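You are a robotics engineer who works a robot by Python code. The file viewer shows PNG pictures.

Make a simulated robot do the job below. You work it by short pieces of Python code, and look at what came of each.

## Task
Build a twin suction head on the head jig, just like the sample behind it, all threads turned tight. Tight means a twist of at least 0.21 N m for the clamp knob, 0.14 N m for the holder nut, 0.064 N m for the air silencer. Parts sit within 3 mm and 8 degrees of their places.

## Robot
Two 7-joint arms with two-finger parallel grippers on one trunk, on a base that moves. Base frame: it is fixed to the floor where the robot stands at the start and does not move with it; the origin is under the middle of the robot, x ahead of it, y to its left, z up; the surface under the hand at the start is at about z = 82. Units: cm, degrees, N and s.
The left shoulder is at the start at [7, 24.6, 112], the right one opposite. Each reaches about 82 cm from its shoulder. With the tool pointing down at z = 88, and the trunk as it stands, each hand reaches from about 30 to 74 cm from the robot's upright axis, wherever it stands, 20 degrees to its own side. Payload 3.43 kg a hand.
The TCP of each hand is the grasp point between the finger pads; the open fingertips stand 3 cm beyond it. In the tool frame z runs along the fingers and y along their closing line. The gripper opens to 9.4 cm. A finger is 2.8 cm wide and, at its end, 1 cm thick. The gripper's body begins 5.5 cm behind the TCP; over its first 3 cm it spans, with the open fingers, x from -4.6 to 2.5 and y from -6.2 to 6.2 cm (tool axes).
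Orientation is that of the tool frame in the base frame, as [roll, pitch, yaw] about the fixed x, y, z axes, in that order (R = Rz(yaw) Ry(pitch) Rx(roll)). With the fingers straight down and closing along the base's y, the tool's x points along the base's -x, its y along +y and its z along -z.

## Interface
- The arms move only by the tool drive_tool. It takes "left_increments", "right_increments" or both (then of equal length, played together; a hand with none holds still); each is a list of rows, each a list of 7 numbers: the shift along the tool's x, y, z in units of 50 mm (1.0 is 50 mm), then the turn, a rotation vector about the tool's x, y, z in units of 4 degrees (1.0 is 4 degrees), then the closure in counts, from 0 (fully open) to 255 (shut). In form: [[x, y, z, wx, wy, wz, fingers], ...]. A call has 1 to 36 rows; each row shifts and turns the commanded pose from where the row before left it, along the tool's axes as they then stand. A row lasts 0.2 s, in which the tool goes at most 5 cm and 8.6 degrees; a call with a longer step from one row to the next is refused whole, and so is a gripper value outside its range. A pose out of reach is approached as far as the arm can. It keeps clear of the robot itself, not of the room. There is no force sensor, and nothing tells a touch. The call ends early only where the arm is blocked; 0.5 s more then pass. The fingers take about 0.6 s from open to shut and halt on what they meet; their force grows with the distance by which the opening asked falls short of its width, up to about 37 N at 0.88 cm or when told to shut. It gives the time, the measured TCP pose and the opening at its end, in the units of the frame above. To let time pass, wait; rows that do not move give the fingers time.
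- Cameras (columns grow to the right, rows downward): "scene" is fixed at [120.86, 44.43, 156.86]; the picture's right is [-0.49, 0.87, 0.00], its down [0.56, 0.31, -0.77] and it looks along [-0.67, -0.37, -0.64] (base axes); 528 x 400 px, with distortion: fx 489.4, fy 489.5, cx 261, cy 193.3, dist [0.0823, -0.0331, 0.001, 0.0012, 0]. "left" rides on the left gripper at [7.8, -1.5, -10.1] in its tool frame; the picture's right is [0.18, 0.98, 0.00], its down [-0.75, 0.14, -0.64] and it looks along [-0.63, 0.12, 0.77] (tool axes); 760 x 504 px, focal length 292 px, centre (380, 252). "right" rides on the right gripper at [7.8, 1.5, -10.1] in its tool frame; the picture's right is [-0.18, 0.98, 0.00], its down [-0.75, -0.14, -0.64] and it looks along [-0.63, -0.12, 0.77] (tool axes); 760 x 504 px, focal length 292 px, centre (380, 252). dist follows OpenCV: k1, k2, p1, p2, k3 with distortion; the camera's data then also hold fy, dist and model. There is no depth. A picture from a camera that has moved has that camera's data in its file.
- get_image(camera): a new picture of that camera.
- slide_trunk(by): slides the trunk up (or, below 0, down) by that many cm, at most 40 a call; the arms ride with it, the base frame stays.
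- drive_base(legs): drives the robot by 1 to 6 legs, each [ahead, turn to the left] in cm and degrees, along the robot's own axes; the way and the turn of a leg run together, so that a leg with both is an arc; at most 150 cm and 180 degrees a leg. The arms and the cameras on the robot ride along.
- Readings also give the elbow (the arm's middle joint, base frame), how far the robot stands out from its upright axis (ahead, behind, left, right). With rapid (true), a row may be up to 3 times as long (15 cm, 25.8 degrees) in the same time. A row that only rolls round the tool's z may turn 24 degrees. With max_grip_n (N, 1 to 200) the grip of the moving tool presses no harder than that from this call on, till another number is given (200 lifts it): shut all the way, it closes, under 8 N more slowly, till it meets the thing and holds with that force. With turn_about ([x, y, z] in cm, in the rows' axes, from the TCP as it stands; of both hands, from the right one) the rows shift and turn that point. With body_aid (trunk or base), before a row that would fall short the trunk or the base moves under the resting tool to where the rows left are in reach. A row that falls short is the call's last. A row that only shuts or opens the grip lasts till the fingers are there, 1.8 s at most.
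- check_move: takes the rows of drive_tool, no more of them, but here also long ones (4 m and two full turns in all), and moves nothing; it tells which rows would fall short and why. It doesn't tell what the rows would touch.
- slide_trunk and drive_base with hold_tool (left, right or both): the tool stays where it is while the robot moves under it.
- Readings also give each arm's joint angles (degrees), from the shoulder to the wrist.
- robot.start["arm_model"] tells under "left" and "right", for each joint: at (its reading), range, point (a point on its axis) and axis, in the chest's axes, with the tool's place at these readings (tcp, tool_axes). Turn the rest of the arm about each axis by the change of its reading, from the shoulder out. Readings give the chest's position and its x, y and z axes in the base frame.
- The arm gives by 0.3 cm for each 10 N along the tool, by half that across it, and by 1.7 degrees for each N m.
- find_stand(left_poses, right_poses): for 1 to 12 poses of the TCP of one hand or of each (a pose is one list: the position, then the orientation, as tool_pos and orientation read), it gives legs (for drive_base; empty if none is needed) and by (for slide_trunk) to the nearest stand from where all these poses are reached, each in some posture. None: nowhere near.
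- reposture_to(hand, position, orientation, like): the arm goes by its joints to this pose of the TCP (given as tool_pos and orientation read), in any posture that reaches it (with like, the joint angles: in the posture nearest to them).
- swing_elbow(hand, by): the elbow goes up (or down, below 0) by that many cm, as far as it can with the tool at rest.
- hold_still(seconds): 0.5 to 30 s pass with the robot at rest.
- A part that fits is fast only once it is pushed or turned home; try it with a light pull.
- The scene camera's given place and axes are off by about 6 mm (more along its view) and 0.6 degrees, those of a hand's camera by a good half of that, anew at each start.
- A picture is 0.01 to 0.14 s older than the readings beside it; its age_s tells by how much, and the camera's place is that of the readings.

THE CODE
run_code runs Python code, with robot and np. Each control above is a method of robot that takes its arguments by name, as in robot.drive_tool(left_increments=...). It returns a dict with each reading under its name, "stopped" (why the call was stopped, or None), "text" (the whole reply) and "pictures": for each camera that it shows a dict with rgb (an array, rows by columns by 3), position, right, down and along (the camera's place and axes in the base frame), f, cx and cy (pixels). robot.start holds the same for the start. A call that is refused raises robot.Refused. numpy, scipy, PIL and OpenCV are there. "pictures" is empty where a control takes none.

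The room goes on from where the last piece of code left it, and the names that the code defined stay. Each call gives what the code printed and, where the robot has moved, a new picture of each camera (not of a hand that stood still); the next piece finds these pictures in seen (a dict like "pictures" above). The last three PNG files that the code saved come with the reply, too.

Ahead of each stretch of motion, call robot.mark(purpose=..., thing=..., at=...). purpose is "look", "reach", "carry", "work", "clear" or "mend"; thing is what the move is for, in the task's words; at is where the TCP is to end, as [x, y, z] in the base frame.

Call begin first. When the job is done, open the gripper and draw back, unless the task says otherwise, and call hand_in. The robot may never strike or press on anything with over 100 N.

Request:
begin()

```text
The code runs in /workdir/runs/start0.
time_s: 0.0
left_tool_pos: [42.17, 40.88, 112.56]
left_orientation: [-179.9, 0.0, -179.9]
left_gripper_width: 9.41
left_joint angles: [169.6, -5.4, -30.8, 103.7, 34.6, -83.4, -9.4]
left_elbow: [14.32, 23.01, 139.93]
right_tool_pos: [53.38, -3.0, 117.05]
right_orientation: [179.9, 0.1, 179.8]
right_gripper_width: 9.38
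right_joint angles: [133.0, 7.4, 63.6, 62.2, 96.3, 117.4, -172.5]
right_elbow: [29.2, -25.64, 130.7]
trunk travel left (down, up): [-70.0, 14.0]
robot x, y, heading: [0.09, 0.15, -0.1]
stands out: [58.8, 27.2, 47.0, 33.6]
chest position: [0.0, -0.02, 112.1]
chest axes: [[1.0, 0.0, -0.0001], [0.0, 1.0, -0.0001], [0.0001, 0.0001, 1.0]]
at 0 s; pictures: scene, right, left
```

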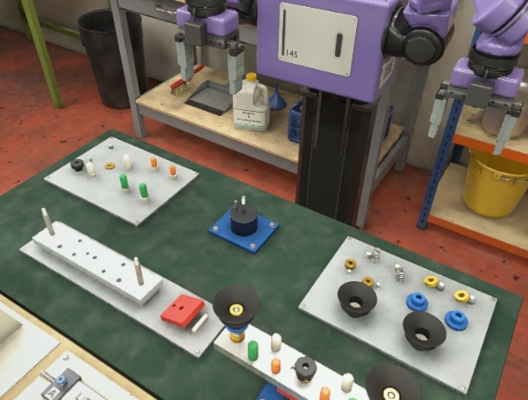

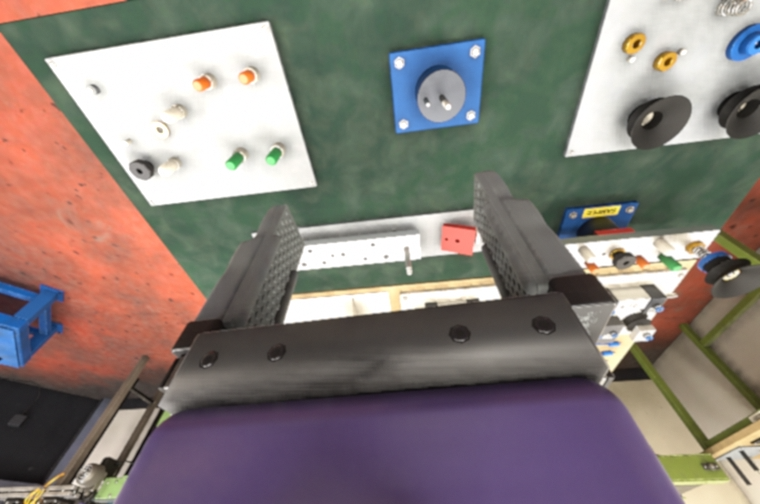

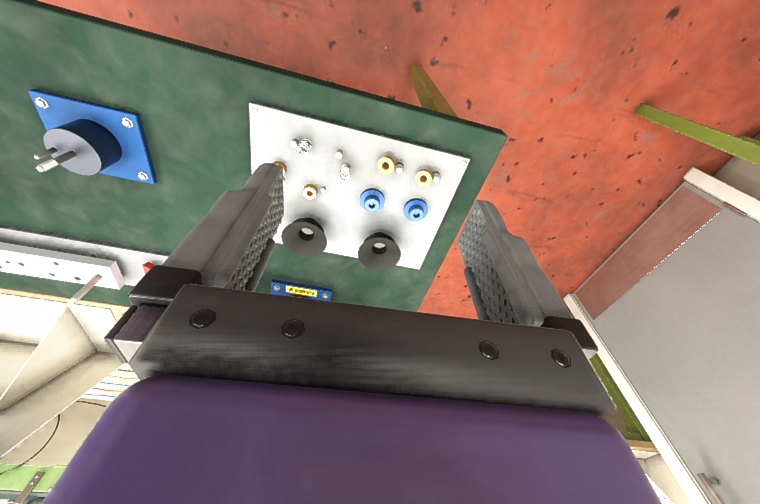

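```python
import numpy as np, cv2, json
from PIL import Image
S=robot.start
print(S.keys())
print(S['text'])
print(json.dumps(S['arm_model'],default=str)[:4000])
for k,p in S['pictures'].items():
    print(k,{a:(b if a!='rgb' else b.shape) for a,b in p.items()})
def crop(p,box,s,name):
    im=p['rgb'] if isinstance(p,dict) else p
    x0,y0,x1,y1=box
    c=cv2.resize(np.ascontiguousarray(im[y0:y1,x0:x1]),None,fx=s,fy=s,interpolation=cv2.INTER_CUBIC)
    Image.fromarray(c).save(name)
P=S['pictures']
crop(P['scene'],(190,260,450,400),5,'a.png')
crop(P['scene'],(0,120,290,380),4,'b.png')
crop(P['scene'],(290,220,528,400),5,'c.png')
```

```text
dict_keys(['stopped', 'text', 'time_s', 'left_tool_pos', 'left_orientation', 'left_gripper_width', 'left_joint angles', 'left_elbow', 'right_tool_pos', 'right_orientation', 'right_gripper_width', 'right_joint angles', 'right_elbow', 'trunk travel left (down, up)', 'robot x, y, heading', 'stands out', 'chest position', 'chest axes', 'pictures', 'arm_model'])
time_s: 0.0
left_tool_pos: [42.17, 40.88, 112.56]
left_orientation: [-179.9, 0.0, -179.9]
left_gripper_width: 9.41
left_joint angles: [169.6, -5.4, -30.8, 103.7, 34.6, -83.4, -9.4]
left_elbow: [14.32, 23.01, 139.93]
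right_tool_pos: [53.38, -3.0, 117.05]
right_orientation: [179.9, 0.1, 179.8]
right_gripper_width: 9.38
right_joint angles: [133.0, 7.4, 63.6, 62.2, 96.3, 117.4, -172.5]
right_elbow: [29.2, -25.64, 130.7]
trunk travel left (down, up): [-70.0, 14.0]
robot x, y, heading: [0.09, 0.15, -0.1]
stands out: [58.8, 27.2, 47.0, 33.6]
chest position: [0.0, -0.02, 112.1]
chest axes: [[1.0, 0.0, -0.0001], [0.0, 1.0, -0.0001], [0.0001, 0.0001, 1.0]]
{"left": {"at": [169.6, -5.44, -30.84, 103.69, 34.6, -83.43, -9.36], "range": [[-66.0, 170.0], [-23.0, 147.0], [-147.0, 147.0], [2.0, 144.0], [-164.0, 164.0], [-164.0, 164.0], [-172.0, 172.0]], "point": [[6.98, 17.7, 0.01], [6.98, 24.62, 0.01], [8.54, 23.79, 8.52], [14.72, 23.38, 28.04], [24.25, 29.02, 27.2], [42.14, 40.8, 19.56], [42.14, 40.8, 14.06]], "axis": [[0.0, -1.0, -0.0001], [-0.9836, 0.0, 0.1804], [-0.1796, 0.0949, -0.9792], [-0.4895, 0.8548, 0.1726], [-0.7866, -0.5182, 0.3357], [0.1405, -0.8545, 0.5002], [-0.0003, -0.0001, 1.0]], "slides": [false, false, false, false, false, false, false], "tcp": [42.15, 40.8, 0.56], "tool_axes": [[-1.0, 0.0002, -0.0003], [0.0002, 1.0, 0.0001], [0.0003, 0.0001, -1.0]]}, "right": {"at": [132.95, 7.45, 63.58, 62.22, 96.35, 117.4, -172.46], "range": [[-66.0, 170.0], [-23.0, 147.0], [-147.0, 147.0], [2.0, 144.0], [-164.0, 164.0], [-164.0, 164.0], [-172.0, 172.0]], "point": [[6.98, -17.72, 0.01], [6.98, -24.64, 0.01], [13.29, -25.76, 5.88], [29.15, -25.76, 18.84], [37.81, -19.56, 21.99], [53.31, -3.07, 24.19], [53.32, -3.06, 18.69]], "axis": [[0.0, -1.0, -0.0001], [0.6815, 0.0001, -0.7318], [0.7257, -0.1296, 0.6757], [-0.5681, 0.4412, 0.6947], [0.6816, 0.7253, 0.0969], [-0.1103, 0.8599, -0.4985], [0.0007, 0.0021, -1.0]], "slides": [false, false, false, false, false, false, false], "tcp": [53.33, -3.03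, 5.19], "tool_axes": [[-1.0, 0.0035, -0.0007], [0.0035, 1.0, 0.0021], [0.0007, 0.0021, -1.0]]}}
scene {'position': array([120.86,  44.43, 156.86]), 'right': array([-0.4857,  0.8741,  0.    ]), 'down': array([ 0.5592,  0.3107, -0.7686]), 'along': array([-0.6719, -0.3733, -0.6397]), 'f': 489.4, 'cx': 261.0, 'cy': 193.3, 'fy': 489.5, 'dist': array([ 0.0823, -0.0331,  0.001 ,  0.0012,  0.    ]), 'model': 'radial', 'age_s': 0.099, 'rgb': (400, 528, 3)}
right {'position': array([ 45.72,  -1.63, 127.36]), 'right': array([0.1877, 0.9823, 0.0031]), 'down': array([ 0.7519, -0.1457,  0.6429]), 'along': array([ 0.6319, -0.1183, -0.766 ]), 'f': 291.7, 'cx': 380.0, 'cy': 252.0, 'age_s': 0.044, 'rgb': (504, 760, 3)}
left {'position': array([ 34.42,  39.45, 122.62]), 'right': array([-1.832e-01,  9.830e-01,  3.000e-04]), 'down': array([0.7524, 0.1401, 0.6436]), 'along': array([ 0.6327,  0.1181, -0.7654]), 'f': 291.7, 'cx': 380.0, 'cy': 252.0, 'age_s': 0.04, 'rgb': (504, 760, 3)}
at 0 s; pictures: a.png, b.png, c.png
```

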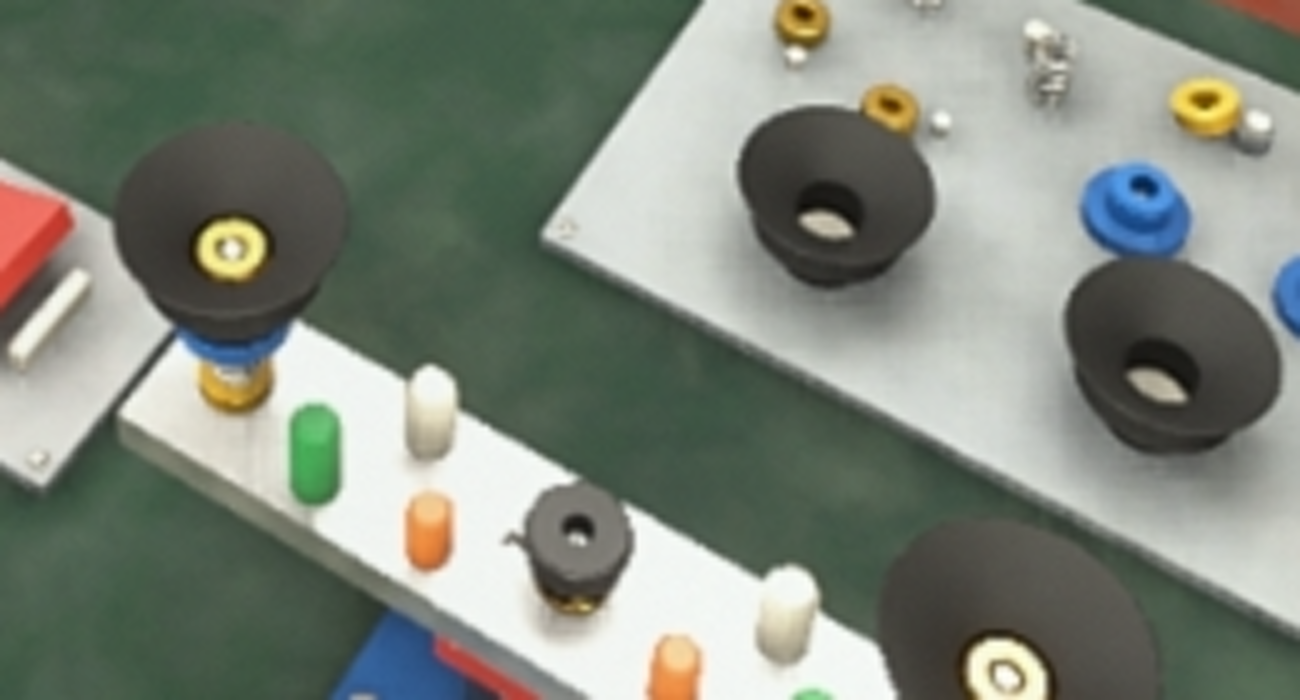

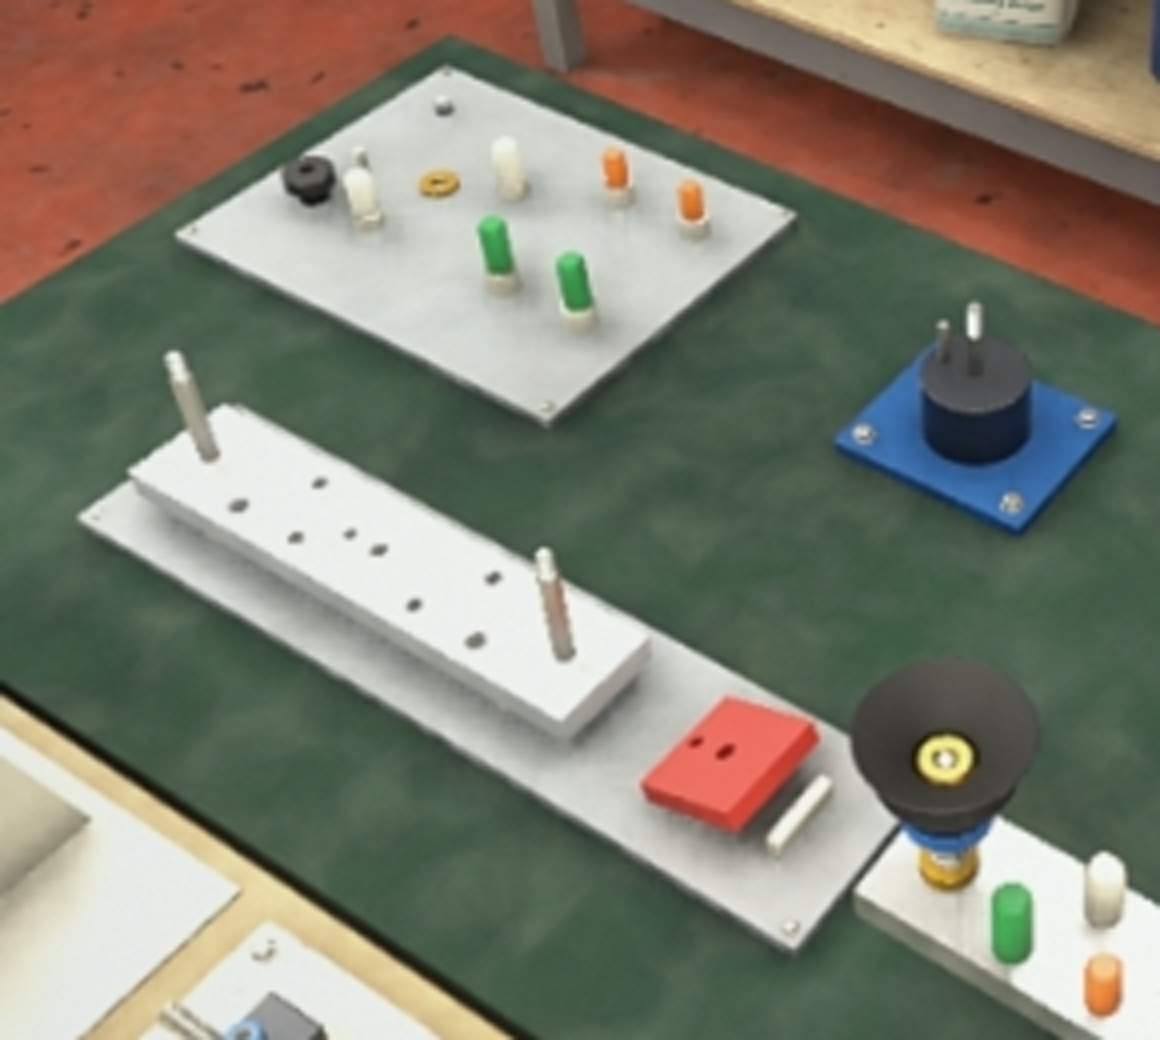

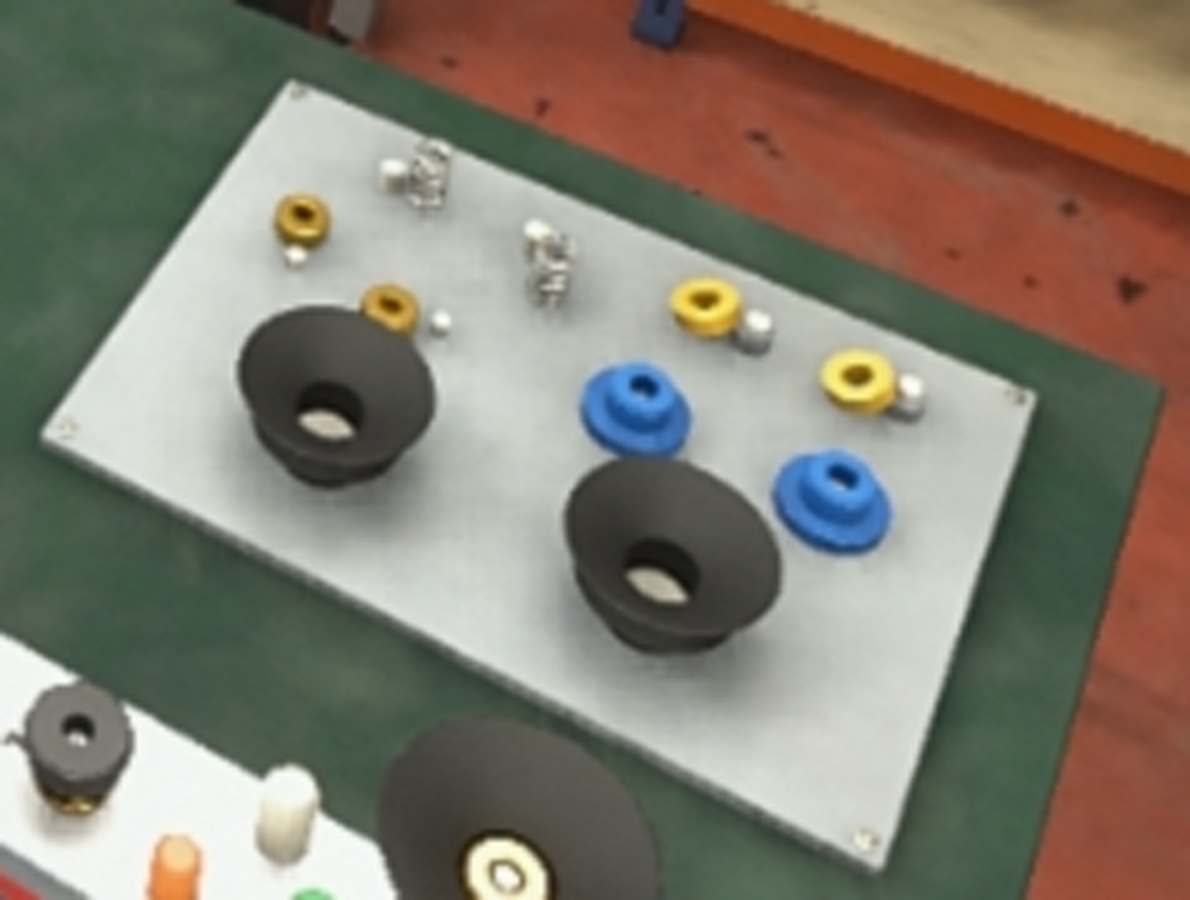

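```python
crop(P['right'],(540,180,760,330),6,'a.png')
crop(P['right'],(30,10,330,220),4,'b.png')
crop(P['left'],(240,90,480,310),5,'c.png')
```

```text
at 0 s; pictures: a.png, b.png, c.png
```

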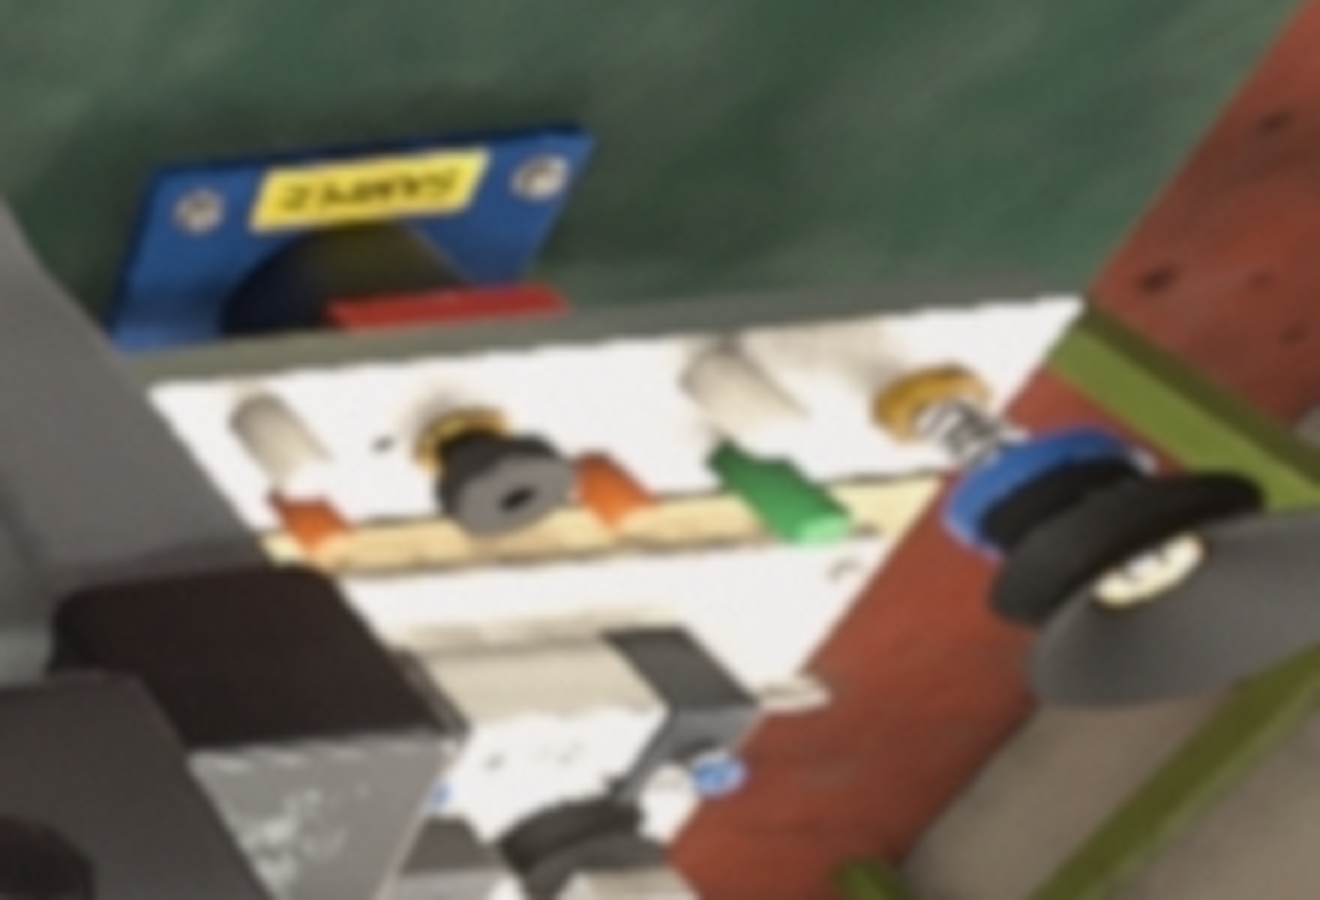

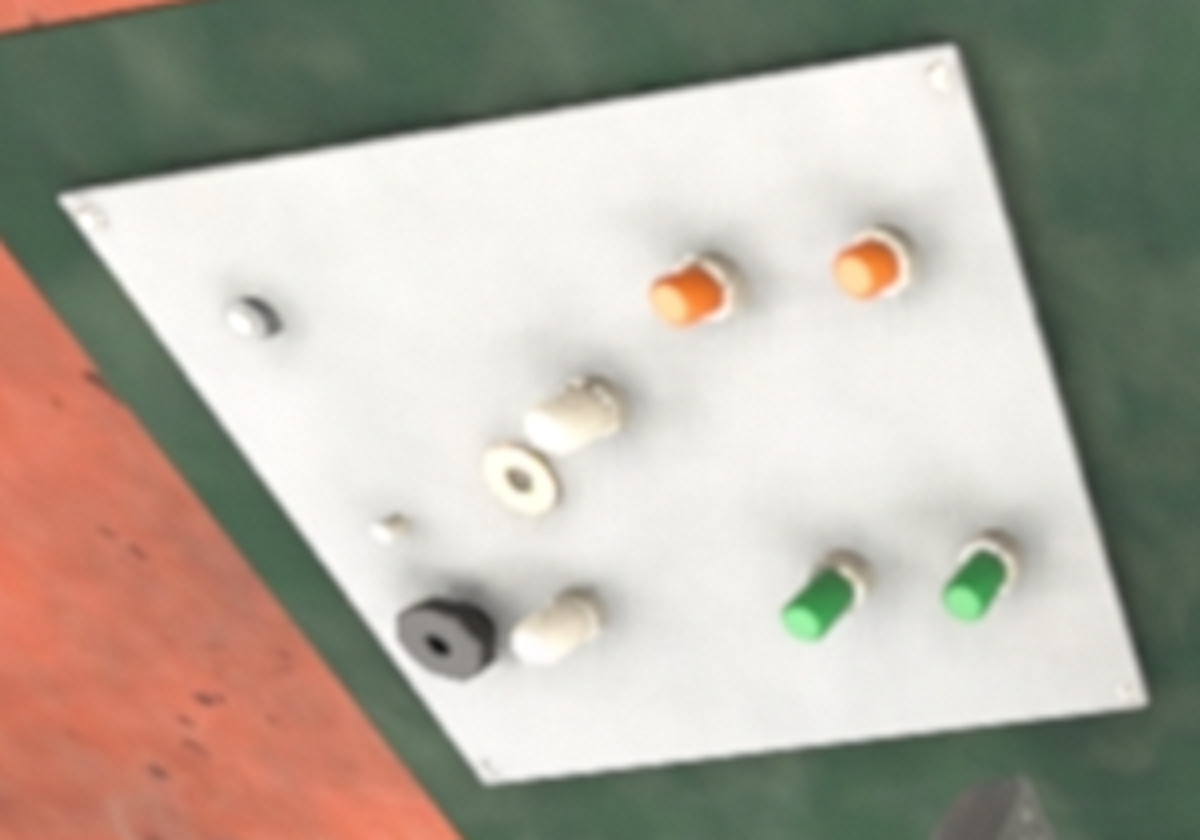

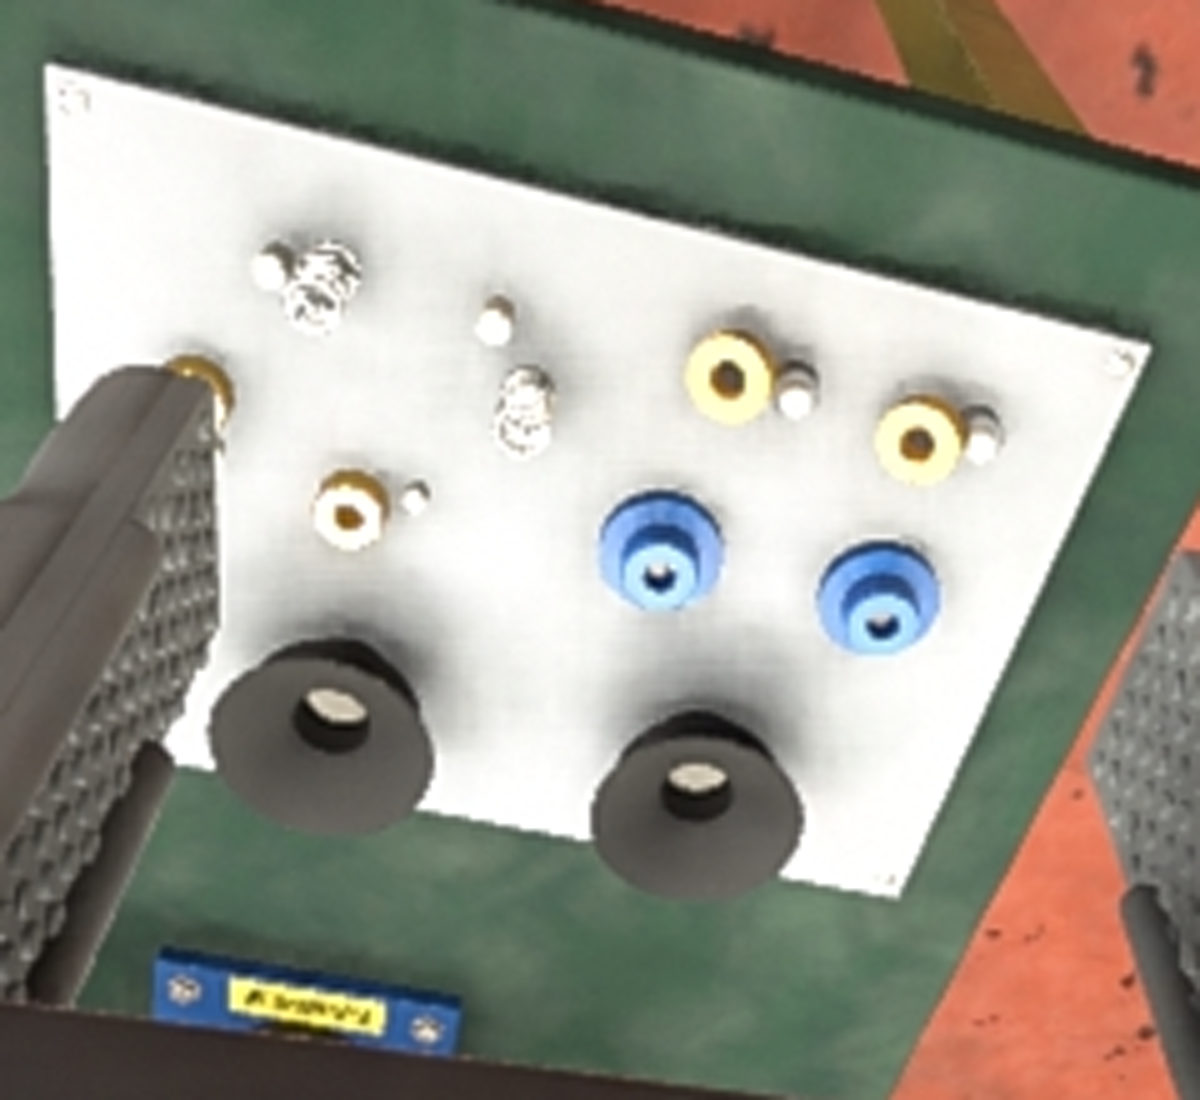

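```python
from scipy.spatial.transform import Rotation as Rot
from scipy.optimize import least_squares
np.set_printoptions(precision=3,suppress=True,linewidth=150)
print(S['left_tool_pos'],S['left_orientation'],S['right_joint angles'])
def camR(p):
    R=np.array([p['right'],p['down'],p['along']],float).T
    u,s,vt=np.linalg.svd(R); return u@vt
def ray(p,uv):
    uv=np.array(uv,float)
    if 'dist' in p:
        K=np.array([[p['f'],0,p['cx']],[0,p['fy'],p['cy']],[0,0,1]])
        xy=cv2.undistortPoints(uv.reshape(1,1,2),K,np.array(p['dist'])).ravel()
    else:
        xy=(uv-[p['cx'],p['cy']])/p['f']
    d=camR(p)@np.r_[xy,1]; return np.array(p['position'],float),d/np.linalg.norm(d)
def proj(p,X):
    X=np.atleast_2d(np.array(X,float)); c=(X-p['position'])@camR(p)
    x=c[:,0]/c[:,2]; y=c[:,1]/c[:,2]
    if 'dist' in p:
        k1,k2,p1,p2,k3=p['dist']; r2=x*x+y*y; g=1+k1*r2+k2*r2*r2+k3*r2**3
        x,y=x*g+2*p1*x*y+p2*(r2+2*x*x), y*g+p1*(r2+2*y*y)+2*p2*x*y
    o=np.c_[p['f']*x+p['cx'],p.get('fy',p['f'])*y+p['cy']]
    return o[0] if len(o)==1 else o
def onz(p,uv,z):
    o,d=ray(p,uv); return o+d*(z-o[2])/d[2]
def tri(obs):
    A=np.zeros((3,3));b=np.zeros(3)
    for p,uv in obs:
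        o,d=ray(p,uv); M=np.eye(3)-np.outer(d,d); A+=M;b+=M@o
    X=np.linalg.solve(A,b)
    return X,[np.round(proj(p,X)-uv,1) for p,uv in obs]
def un(box,s,u,v): return (box[0]+(u+.5)/s-.5, box[1]+(v+.5)/s-.5)
sc,rc,lc=P['scene'],P['right'],P['left']
B=((0,120),4); C=((290,220),5); A_=((190,260),5)
def sB(u,v): return un((0,120),4,u,v)
def sC(u,v): return un((290,220),5,u,v)
def sA(u,v): return un((190,260),5,u,v)
def rB(u,v): return un((30,10),4,u,v)
def rA(u,v): return un((540,180),6,u,v)
def lC(u,v): return un((240,90),5,u,v)
T={
'trayR c1':[(sc,sB(795,213)),(rc,rB(955,44))],
'trayR c2':[(sc,sB(548,424)),(rc,rB(1148,702))],
'trayR c3':[(sc,sB(177,236)),(rc,rB(487,783))],
'trayR c4':[(sc,sB(447,65)),(rc,rB(58,197))],
'trayL c1':[(sc,sC(293,80)),(lc,lC(46,64))],
'trayL c2':[(sc,sC(1036,392)),(lc,lC(1152,346))],
'trayL c3':[(sc,sC(880,868)),(lc,lC(899,897))],
'or1':[(sc,sB(690,188)),(rc,rB(855,271))],
'or2':[(sc,sB(614,154)),(rc,rB(671,301))],
'gr1':[(sc,sB(570,260)),(rc,rB(964,602))],
'gr2':[(sc,sB(492,223)),(rc,rB(803,621))],
'wh1':[(sc,sB(506,143)),(rc,rB(543,432))],
'wh2':[(sc,sB(358,173)),(rc,rB(530,645))],
'washer':[(sc,sB(439,182)),(rc,rB(519,480))],
'knob':[(sc,sB(308,172)),(rc,rB(438,644))],
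'stud':[(sc,sB(974,306)),(rc,(447,106)),(lc,(40,168))],
'dowel':[(sc,sB(942,323)),(rc,(427,104)),(lc,(36,157))],
'nut1':[(sc,sC(704,300)),(lc,lC(728,378))],
'nut2':[(sc,sC(857,375)),(lc,lC(917,443))],
'blue1':[(sc,sC(643,387)),(lc,lC(658,576))],
'blue2':[(sc,sC(841,474)),(lc,lC(880,624))],
'bush2':[(sc,sC(390,304)),(lc,lC(348,516))],
'spr1':[(sc,sC(434,152)),(lc,lC(311,306))],
'spr2':[(sc,sC(552,246)),(lc,lC(521,433))],
'cup1':[(sc,sC(337,383)),(lc,lC(322,744))],
'cup2':[(sc,sC(672,545)),(lc,lC(698,816))],
'sknob':[(sc,sA(578,528)),(rc,rA(517,496))],
'postL':[(sc,sB(544,553)),(rc,(409,273))],
'redhole':[(sc,sB(726,750)),(rc,(458,241))],
}
for k,v in T.items():
    X,r=tri(v); print(k,X,r)
crop(P['right'],(240,20,520,300),4,'a.png')
crop(P['left'],(0,80,200,330),5,'b.png')
```

```text
[42.17, 40.88, 112.56] [-179.9, 0.0, -179.9] [133.0, 7.4, 63.6, 62.2, 96.3, 117.4, -172.5]
trayR c1 [ 44.677 -14.956  83.82 ] [array([1.8, 0.4]), array([-2.6,  2.9])]
trayR c2 [ 66.161 -16.407  83.186] [array([1.6, 0.6]), array([-1.7,  1.5])]
trayR c3 [ 64.361 -46.013  83.347] [array([1.7, 1.4]), array([-2.7,  1.7])]
trayR c4 [ 42.803 -44.425  83.757] [array([1.6, 1.4]), array([-4.4,  2. ])]
trayL c1 [46.42  24.671 82.719] [array([1.3, 1. ]), array([-3. , -0.5])]
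trayL c2 [48.2   54.437 82.864] [array([2.6, 0.1]), array([-3. , -0.3])]
trayL c3 [70.059 53.189 82.805] [array([3. , 0.6]), array([-2.2, -0.4])]
or1 [ 49.152 -19.18   87.055] [array([1.5, 0.6]), array([-2.3,  2.1])]
or2 [ 48.821 -25.048  87.198] [array([1.6, 0.8]), array([-2.7,  2.1])]
gr1 [ 59.02  -19.827  88.196] [array([1.6, 0.8]), array([-2.1,  1.8])]
gr2 [ 58.607 -25.724  88.221] [array([1.7, 1. ]), array([-2.5,  2. ])]
wh1 [ 51.392 -31.175  87.417] [array([1.5, 1. ]), array([-2.8,  1.9])]
wh2 [ 57.909 -36.717  87.215] [array([1.9, 1.5]), array([-3.3,  2.2])]
washer [ 53.177 -35.674  83.957] [array([1.7, 1.2]), array([-2.9,  1.9])]
knob [ 57.699 -41.548  85.463] [array([1.6, 1.3]), array([-2.9,  1.8])]
stud [55.294  4.121 91.682] [array([1.4, 1.6]), array([-1.6, -1.9]), array([-3.9,  2.4])]
dowel [55.216  2.113 89.629] [array([1.6, 1.6]), array([-1.8, -1.5]), array([-3.7,  2.2])]
nut1 [50.882 42.871 83.834] [array([2.1, 0.6]), array([-2.8, -0.3])]
nut2 [51.746 48.554 83.945] [array([2.2, 0.4]), array([-2.6, -0.3])]
blue1 [56.943 41.97  84.735] [array([2. , 0.6]), array([-2.3, -0.3])]
blue2 [57.307 48.902 84.814] [array([2.2, 0.4]), array([-2.3, -0.3])]
bush2 [57.116 32.633 83.905] [array([1.8, 1. ]), array([-2.6, -0.2])]
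spr1 [50.242 31.791 85.502] [array([1.7, 0.9]), array([-3. , -0.3])]
spr2 [52.744 37.376 85.531] [array([2.5, 1. ]), array([-3.5, -0.4])]
cup1 [63.764 32.574 86.503] [array([1.6, 0.9]), array([-2. , -0.1])]
cup2 [64.505 44.589 86.47 ] [array([2.2, 0.6]), array([-2.1, -0.2])]
sknob [83.943 31.228 92.71 ] [array([ 0.5, -0.1]), array([-0.6,  0.2])]
postL [79.75  -3.332 92.807] [array([1.3, 0.5]), array([-1.1,  0.9])]
redhole [80.382  6.069 85.7  ] [array([1.4, 0.2]), array([-1.1,  0.9])]
at 0 s; pictures: a.png, b.png
```

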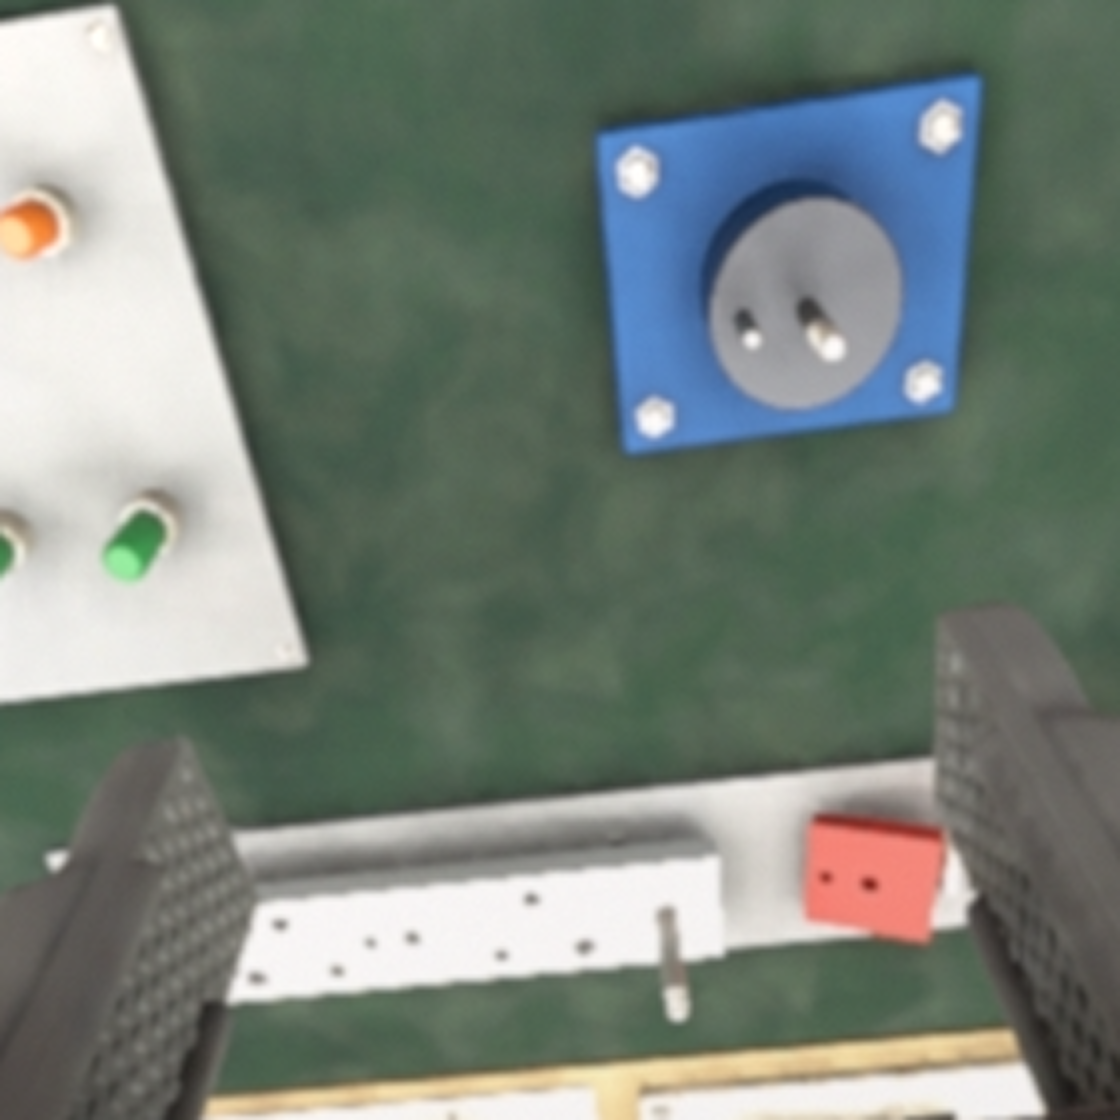

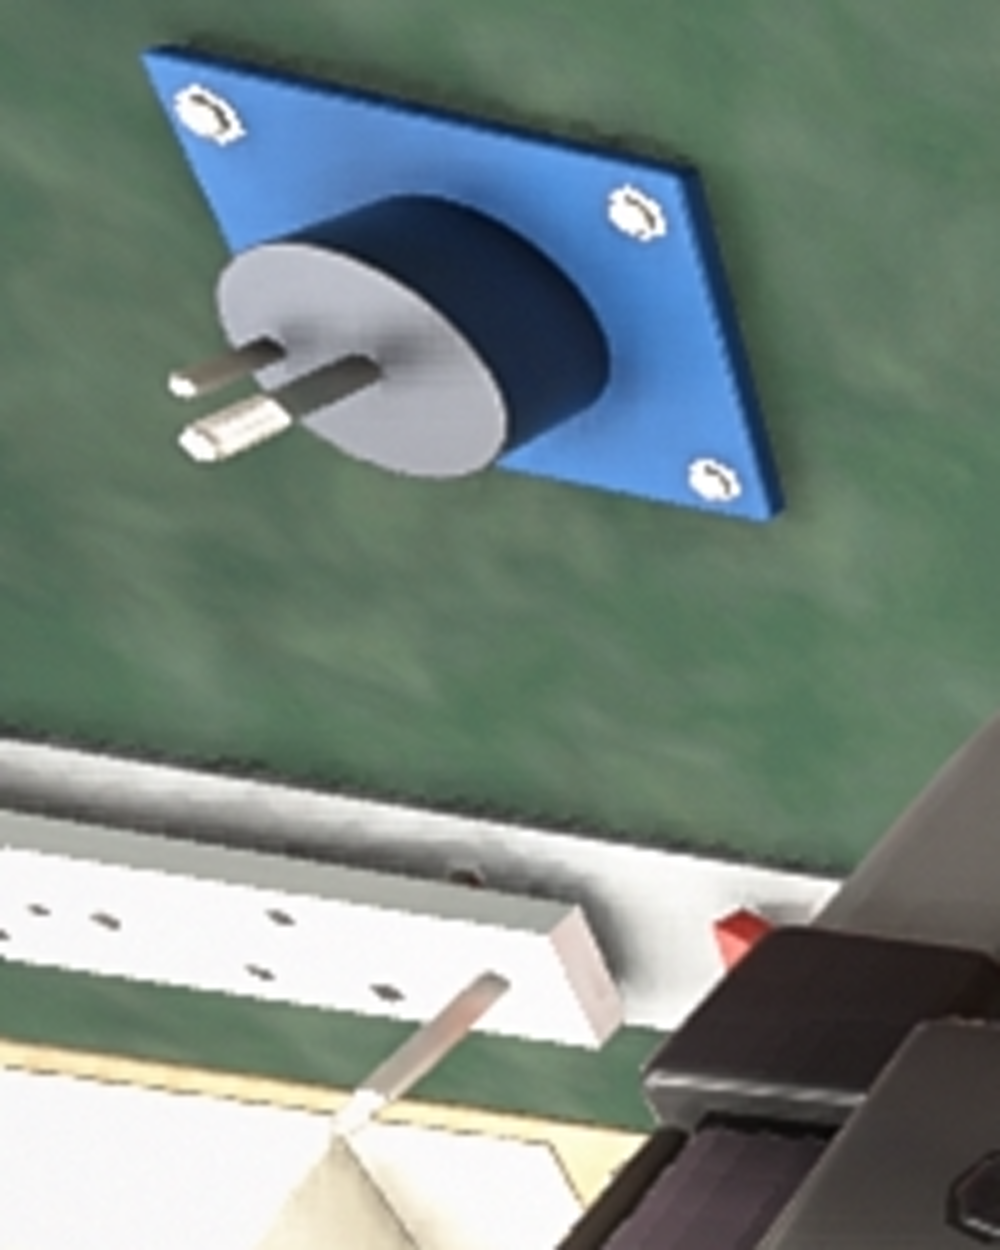

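```python
import time, os, pickle
print(os.cpu_count())
AM=S['arm_model']
def fk(h,q):
    m=AM[h]; R=np.eye(3); t=np.zeros(3); pts=[]
    for i in range(7):
        a=np.array(m['axis'][i]); a=a/np.linalg.norm(a); p=np.array(m['point'][i])
        pts.append(R@p+t)
        Ri=Rot.from_rotvec(a*np.radians(q[i]-m['at'][i])).as_matrix()
        t=t+R@(p-Ri@p); R=R@Ri
    return R@np.array(m['tcp'])+t, R@np.array(m['tool_axes']).T, np.array(pts)
def Rdown(yaw): return Rot.from_euler('xyz',[180,0,yaw],degrees=True).as_matrix()
L=[[80.4,6,88,180,0,180],[55.3,4.1,92,180,0,180],[55.3,16,93,180,0,180],[55.3,-8,98,180,0,180],[50.2,31.8,86,180,0,180],[51.7,48.5,86,180,0,180],[64.5,44.6,87,180,0,180]]
Rr=[[79,-15,88,180,0,180],[55.3,4.1,92,180,0,180],[49,-19,88,180,0,180],[49,-25,88,180,0,180],[57.7,-41.5,86,180,0,180],[55.3,12,93,180,0,180],[53,-35.7,86,180,0,180]]
print(robot.find_stand(left_poses=L,right_poses=Rr))
for uv in [(112,130),(300,205),(522,297)]: print(onz(sc,uv,82.5))
for uv in [(200,45),(505,133),(420,312)]: print(onz(lc,uv,82))
for uv in [(0,19),(80,0)]: print(onz(rc,uv,82))
```

```text
2
{'stopped': None, 'text': 'legs: [[0.0, -18.4], [23.72, 0.0], [0.0, 18.4]]\nby: 10.0', 'legs': [[0.0, -18.4], [23.72, 0.0], [0.0, 18.4]], 'by': 10.0, 'pictures': {}}
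[ 38.816 -48.694  82.5  ]
[42.078 10.949 82.5  ]
[45.508 57.999 82.5  ]
[41.459 19.912 82.   ]
[44.19  58.509 82.   ]
[83.343 57.531 82.   ]
[ 38.185 -46.918  82.   ]
[ 38.504 -35.965  82.   ]
at 0 s; pictures: scene
```

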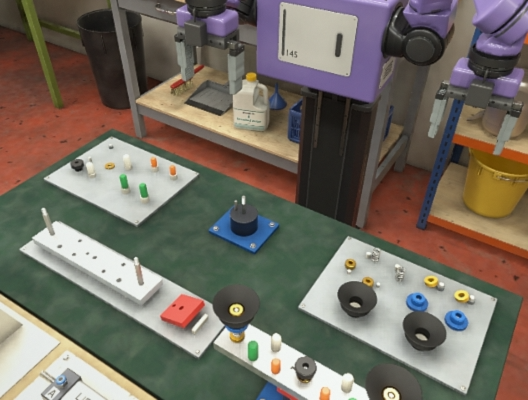

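```python
def jac(h,q):
    m=AM[h]; R=np.eye(3); t=np.zeros(3); ax=[];pt=[]
    for i in range(7):
        a=np.array(m['axis'][i]); a=a/np.linalg.norm(a); p=np.array(m['point'][i])
        ax.append(R@a); pt.append(R@p+t)
        th=np.radians(q[i]-m['at'][i]); K=np.array([[0,-a[2],a[1]],[a[2],0,-a[0]],[-a[1],a[0],0]])
        Ri=np.eye(3)+np.sin(th)*K+(1-np.cos(th))*K@K
        t=t+R@(p-Ri@p); R=R@Ri
    X=R@np.array(m['tcp'])+t; RR=R@np.array(m['tool_axes']).T
    ax=np.array(ax);pt=np.array(pt)
    return X,RR,np.vstack([np.cross(ax,X-pt).T,30*ax.T]),pt
def ik(h,X,R,q0,it=60,free7=False,marg=0):
    q=np.array(q0,float); rg=np.array(AM[h]['range'])+[marg,-marg]
    if free7: rg[6]=[-1e4,1e4]
    for _ in range(it):
        x,r,J,pt=jac(h,q)
        e=np.r_[X-x,30*Rot.from_matrix(R@r.T).as_rotvec()]
        if np.linalg.norm(e)<0.02: break
        W=np.ones(7)
        for k in range(3):
            Jw=J*W
            dq=np.degrees(W*(Jw.T@np.linalg.solve(Jw@Jw.T+1.0*np.eye(6),e)))
            bad=((q<=rg[:,0]+1e-6)&(dq<0))|((q>=rg[:,1]-1e-6)&(dq>0))
            if not bad.any(): break
            W[bad]=0
        dq*=min(1,15/np.abs(dq).max()); q=np.clip(q+dq,rg[:,0],rg[:,1])
    return q,np.linalg.norm(e),pt
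q0={'left':S['left_joint angles'],'right':S['right_joint angles']}
for bx,cz in [(15.5,112),(15.5,108),(17,118)]:
    print('base',bx,cz)
    for h,LL in (('left',L),('right',Rr)):
        for p in LL:
            q,e,pt=ik(h,np.array(p[:3])-[bx,0,cz],Rdown(180),q0[h],free7=True,it=150)
            print(h,p[:3],np.round(q),round(e,2),'elbow',np.round(pt[3]+[bx,0,cz]))
```

```text
base 15.5 112
left [80.4, 6, 88] [106. -22.  -8.  37.  38. -81.  37.] 0.0 elbow [ 49.  14. 117.]
left [55.3, 4.1, 92] [160. -23.  25. 115.  29. -44.  30.] 0.0 elbow [ 34.  12. 136.]
left [55.3, 16, 93] [164. -23.   8. 126.  44. -45.  -0.] 0.0 elbow [ 33.  13. 137.]
left [55.3, -8, 98] [157. -23.  39.  95.  19. -62.  60.] 0.01 elbow [ 35.  12. 135.]
left [50.2, 31.8, 86] [151.  -1. -15. 135.  32. -21. -32.] 0.0 elbow [ 39.  25. 136.]
left [51.7, 48.5, 86] [147.  18. -35. 116.  21. -32. -41.] 0.0 elbow [ 39.  35. 133.]
left [64.5, 44.6, 87] [133.  10. -24.  94.  29. -47. -25.] 0.0 elbow [ 45.  31. 130.]
right [79, -15, 88] [ 102.   17.   56.   58.   92.   85. -171.] 0.0 elbow [ 51. -31. 116.]
right [55.3, 4.1, 92] [ 116.    9.   65.  103.   90.   78. -118.] 0.01 elbow [ 49. -26. 124.]
right [49, -19, 88] [ 126.   56.   43.  139.   69.   78. -127.] 0.01 elbow [ 38. -48. 121.]
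right [49, -25, 88] [ 134.   73.   34.  141.   62.   86. -143.] 0.0 elbow [ 32. -52. 117.]
right [57.7, -41.5, 86] [ 138.   84.   28.  113.   62.   90. -180.] 0.0 elbow [ 27. -53. 114.]
right [55.3, 12, 93] [ 114.   -5.   68.   88.   94.   82. -120.] 0.01 elbow [ 49. -19. 123.]
right [53, -35.7, 86] [ 140.   90.   27.  127.   53.   96. -171.] 0.01 elbow [ 25. -54. 111.]
base 15.5 108
left [80.4, 6, 88] [111. -22.  -8.  39.  40. -85.  38.] 0.01 elbow [ 49.  14. 115.]
left [55.3, 4.1, 92] [167. -23.  25. 115.  34. -52.  30.] 0.0 elbow [ 31.  12. 133.]
left [55.3, 16, 93] [170. -23.   7. 125.  44. -53.   4.] 0.15 elbow [ 30.  13. 134.]
left [55.3, -8, 98] [162. -23.  39.  94.  26. -69.  59.] 0.0 elbow [ 33.  12. 132.]
left [50.2, 31.8, 86] [159.  -5. -16. 137.  33. -30. -29.] 0.0 elbow [ 36.  23. 134.]
left [51.7, 48.5, 86] [152.  14. -37. 117.  21. -39. -38.] 0.0 elbow [ 37.  33. 131.]
left [64.5, 44.6, 87] [139.   8. -26.  95.  30. -53. -23.] 0.0 elbow [ 43.  30. 128.]
right [79, -15, 88] [ 106.   17.   57.   59.   92.   89. -173.] 0.01 elbow [ 50. -31. 114.]
right [55.3, 4.1, 92] [ 120.   10.   68.  103.   93.   82. -122.] 0.0 elbow [ 48. -27. 121.]
right [49, -19, 88] [ 131.   59.   47.  140.   74.   84. -132.] 0.01 elbow [ 36. -48. 118.]
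right [49, -25, 88] [ 139.   75.   37.  141.   66.   94. -148.] 0.0 elbow [ 30. -52. 113.]
right [57.7, -41.5, 86] [ 144.   86.   29.  114.   60.   99. -184.] 0.0 elbow [ 27. -53. 109.]
right [55.3, 12, 93] [ 118.   -4.   71.   87.   96.   86. -123.] 0.0 elbow [ 48. -20. 121.]
right [53, -35.7, 86] [ 146.   93.   30.  129.   52.  106. -176.] 0.0 elbow [ 25. -54. 107.]
base 17 118
left [80.4, 6, 88] [102. -22.  -7.  42.  33. -71.  33.] 0.0 elbow [ 51.  14. 121.]
left [55.3, 4.1, 92] [150. -23.  26. 116.  19. -32.  33.] 0.0 elbow [ 39.  12. 139.]
left [55.3, 16, 93] [154. -23.   9. 128.  46. -32.  -8.] 0.01 elbow [ 38.  13. 141.]
left [55.3, -8, 98] [149. -23.  41.  99.   6. -51.  65.] 0.0 elbow [ 39.  11. 139.]
left [50.2, 31.8, 86] [140.   7. -12. 134.  29.  -7. -39.] 0.0 elbow [ 45.  29. 138.]
left [51.7, 48.5, 86] [139.  25. -32. 115.  19. -22. -46.] 0.0 elbow [ 43.  38. 136.]
left [64.5, 44.6, 87] [127.  13. -22.  95.  28. -38. -29.] 0.01 elbow [ 48.  32. 133.]
right [79, -15, 88] [  97.   18.   56.   61.   91.   78. -166.] 0.0 elbow [ 52. -31. 120.]
right [55.3, 4.1, 92] [ 110.    6.   61.  104.   86.   71. -111.] 0.0 elbow [ 52. -25. 127.]
right [49, -19, 88] [ 118.   52.   38.  139.   60.   69. -117.] 0.0 elbow [ 42. -46. 125.]
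right [49, -25, 88] [ 125.   69.   29.  140.   55.   75. -134.] 0.01 elbow [ 35. -51. 122.]
right [57.7, -41.5, 86] [ 129.   83.   26.  112.   63.   77. -174.] 0.0 elbow [ 30. -53. 119.]
right [55.3, 12, 93] [ 109.   -7.   64.   90.   90.   75. -113.] 0.0 elbow [ 51. -18. 126.]
right [53, -35.7, 86] [ 132.   88.   23.  126.   52.   82. -163.] 0.0 elbow [ 27. -54. 117.]
at 0 s; pictures: none, as the robot has not moved
```

```python
def eul(o): return Rot.from_euler('xyz',o,degrees=True).as_matrix()
CMD={h:dict(p=np.array(S[h+'_tool_pos'],float),R=Rdown(180),g=0.0) for h in ('left','right')}
def cnt(w): return float(np.clip(255*(1-w/9.4),0,255))
def torows(c,poses):
    p,R=c['p'].copy(),c['R'].copy(); rows=[]
    for (p2,R2,g) in poses:
        s=R.T@(np.array(p2)-p)/5.0; w=np.degrees(Rot.from_matrix(R.T@R2).as_rotvec())/4.0
        rows.append([float(v) for v in np.r_[s,w]]+[float(g)]); p,R=np.array(p2,float),R2
    return rows
def chk(h,pts):
    rows=torows(CMD[h],[(np.array(p[:3],float),Rdown(p[3]),CMD[h]['g']) for p in pts])
    return robot.check_move(**{h+'_increments':rows})['text']
for bx in (15.5,17):
    o=np.array([bx,0,0,0])
    print(bx,'L',chk('left',[np.array(p)-o for p in [[58,41,112,180],[80.4,6,96,170],[80.4,6,87,170],[55.3,4,98,176],[55.3,4,90,176],[50.2,31.8,95,180],[50.2,31.8,86,180],[55,-8,104,180],[55,-8,93,180],[52,49,86,180]]]))
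    print(bx,'R',chk('right',[np.array(p)-o for p in [[79,-15,98,176],[79,-15,87,176],[55.3,4,98,176],[55.3,4,90,176],[53,-35.7,95,180],[53,-35.7,86,180],[49,-19,89,180],[49,-25,89,180],[57.7,-41.5,87,180]]]))
```

```text
15.5 L left hand would fall short: row 4, 5, 6 (row 4: the arm would meet the other arm; short by 16.5 cm and 4.0 degrees; another posture of the arm reaches the last pose; with body_aid the robot looks for a place from which the rows are in reach)
15.5 R right hand would fall short: row 1, 5, 6, 9 (row 1: joint 7 at its end (1 is at the shoulder); short by 0.5 cm and 0.0 degrees; another posture of the arm reaches the last pose; with body_aid the robot looks for a place from which the rows are in reach)
17 L left hand would fall short: row 4, 5, 6 (row 4: the arm would meet the robot's body; short by 17.7 cm and 4.0 degrees; another posture of the arm reaches the last pose; with body_aid the robot looks for a place from which the rows are in reach)
17 R right hand would fall short: row 5, 6 (row 5: joint 1, 7 at its end (1 is at the shoulder); short by 3.1 cm and 0.0 degrees; another posture of the arm reaches the last pose; with body_aid the robot looks for a place from which the rows are in reach)
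at 0 s; pictures: scene
```

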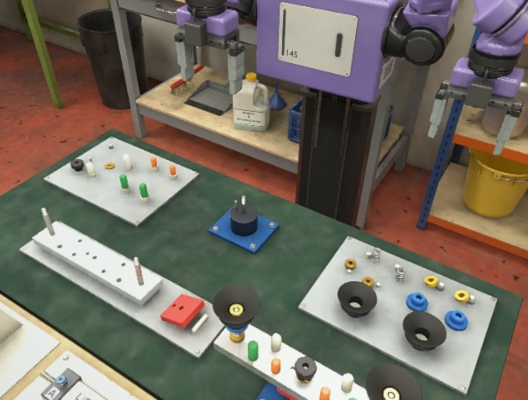

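```python
def zoom(p,c,r,s,grid=True,gam=1.0,pts=None,lines=None,step=None):
    im=p['rgb']; rx,ry=(r,r) if np.isscalar(r) else r
    x0,y0=int(round(c[0]-rx)),int(round(c[1]-ry)); w,h=2*rx,2*ry
    M=np.array([[s,0,(0.5-x0)*s-0.5],[0,s,(0.5-y0)*s-0.5]],float)
    o=cv2.warpAffine(np.ascontiguousarray(im),M,(int(w*s),int(h*s)),flags=cv2.INTER_CUBIC)
    if gam!=1: o=(255*(o/255.)**gam).astype(np.uint8)
    f=lambda u,v:(int(round(((u-x0+.5)*s-.5)*16)),int(round(((v-y0+.5)*s-.5)*16)))
    if grid:
        st=step or (5 if s>=12 else 10 if s>=5 else 20 if s>=2.5 else 50)
        for u in range((x0//st+1)*st,x0+w,st):
            a=f(u,y0)[0]//16; cv2.line(o,(a,0),(a,8),(255,255,0),1); cv2.putText(o,str(u),(a-13,21),0,0.4,(255,255,0),1,cv2.LINE_AA)
        for v in range((y0//st+1)*st,y0+h,st):
            a=f(x0,v)[1]//16; cv2.line(o,(0,a),(8,a),(255,255,0),1); cv2.putText(o,str(v),(10,a+4),0,0.4,(255,255,0),1,cv2.LINE_AA)
    if lines is not None:
        for l in lines:
            l=np.array(l)
            if np.all(np.isfinite(l)) and np.abs(l).max()<5000: cv2.polylines(o,[np.array([f(*q) for q in l],np.int32)],False,(255,0,255),1,cv2.LINE_AA,4)
    if pts is not None:
        for q in np.atleast_2d(pts):
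            if np.abs(q).max()<5000: cv2.circle(o,f(*q),32,(0,255,255),-1,cv2.LINE_AA,4)
    zoom.last=(x0,y0,s)
    return o
def save(name,*ims,cols=None):
    cols=cols or len(ims); H=max(i.shape[0] for i in ims); W=max(i.shape[1] for i in ims)
    rows=-(-len(ims)//cols); o=np.zeros((H*rows,W*cols,3),np.uint8)
    for k,i in enumerate(ims): o[k//cols*H:k//cols*H+i.shape[0],k%cols*W:k%cols*W+i.shape[1]]=i
    Image.fromarray(o).save(name)
save('a.png',zoom(sc,(185,312),30,12),zoom(rc,(460,240),30,12))
```

```text
at 0 s; pictures: a.png
```

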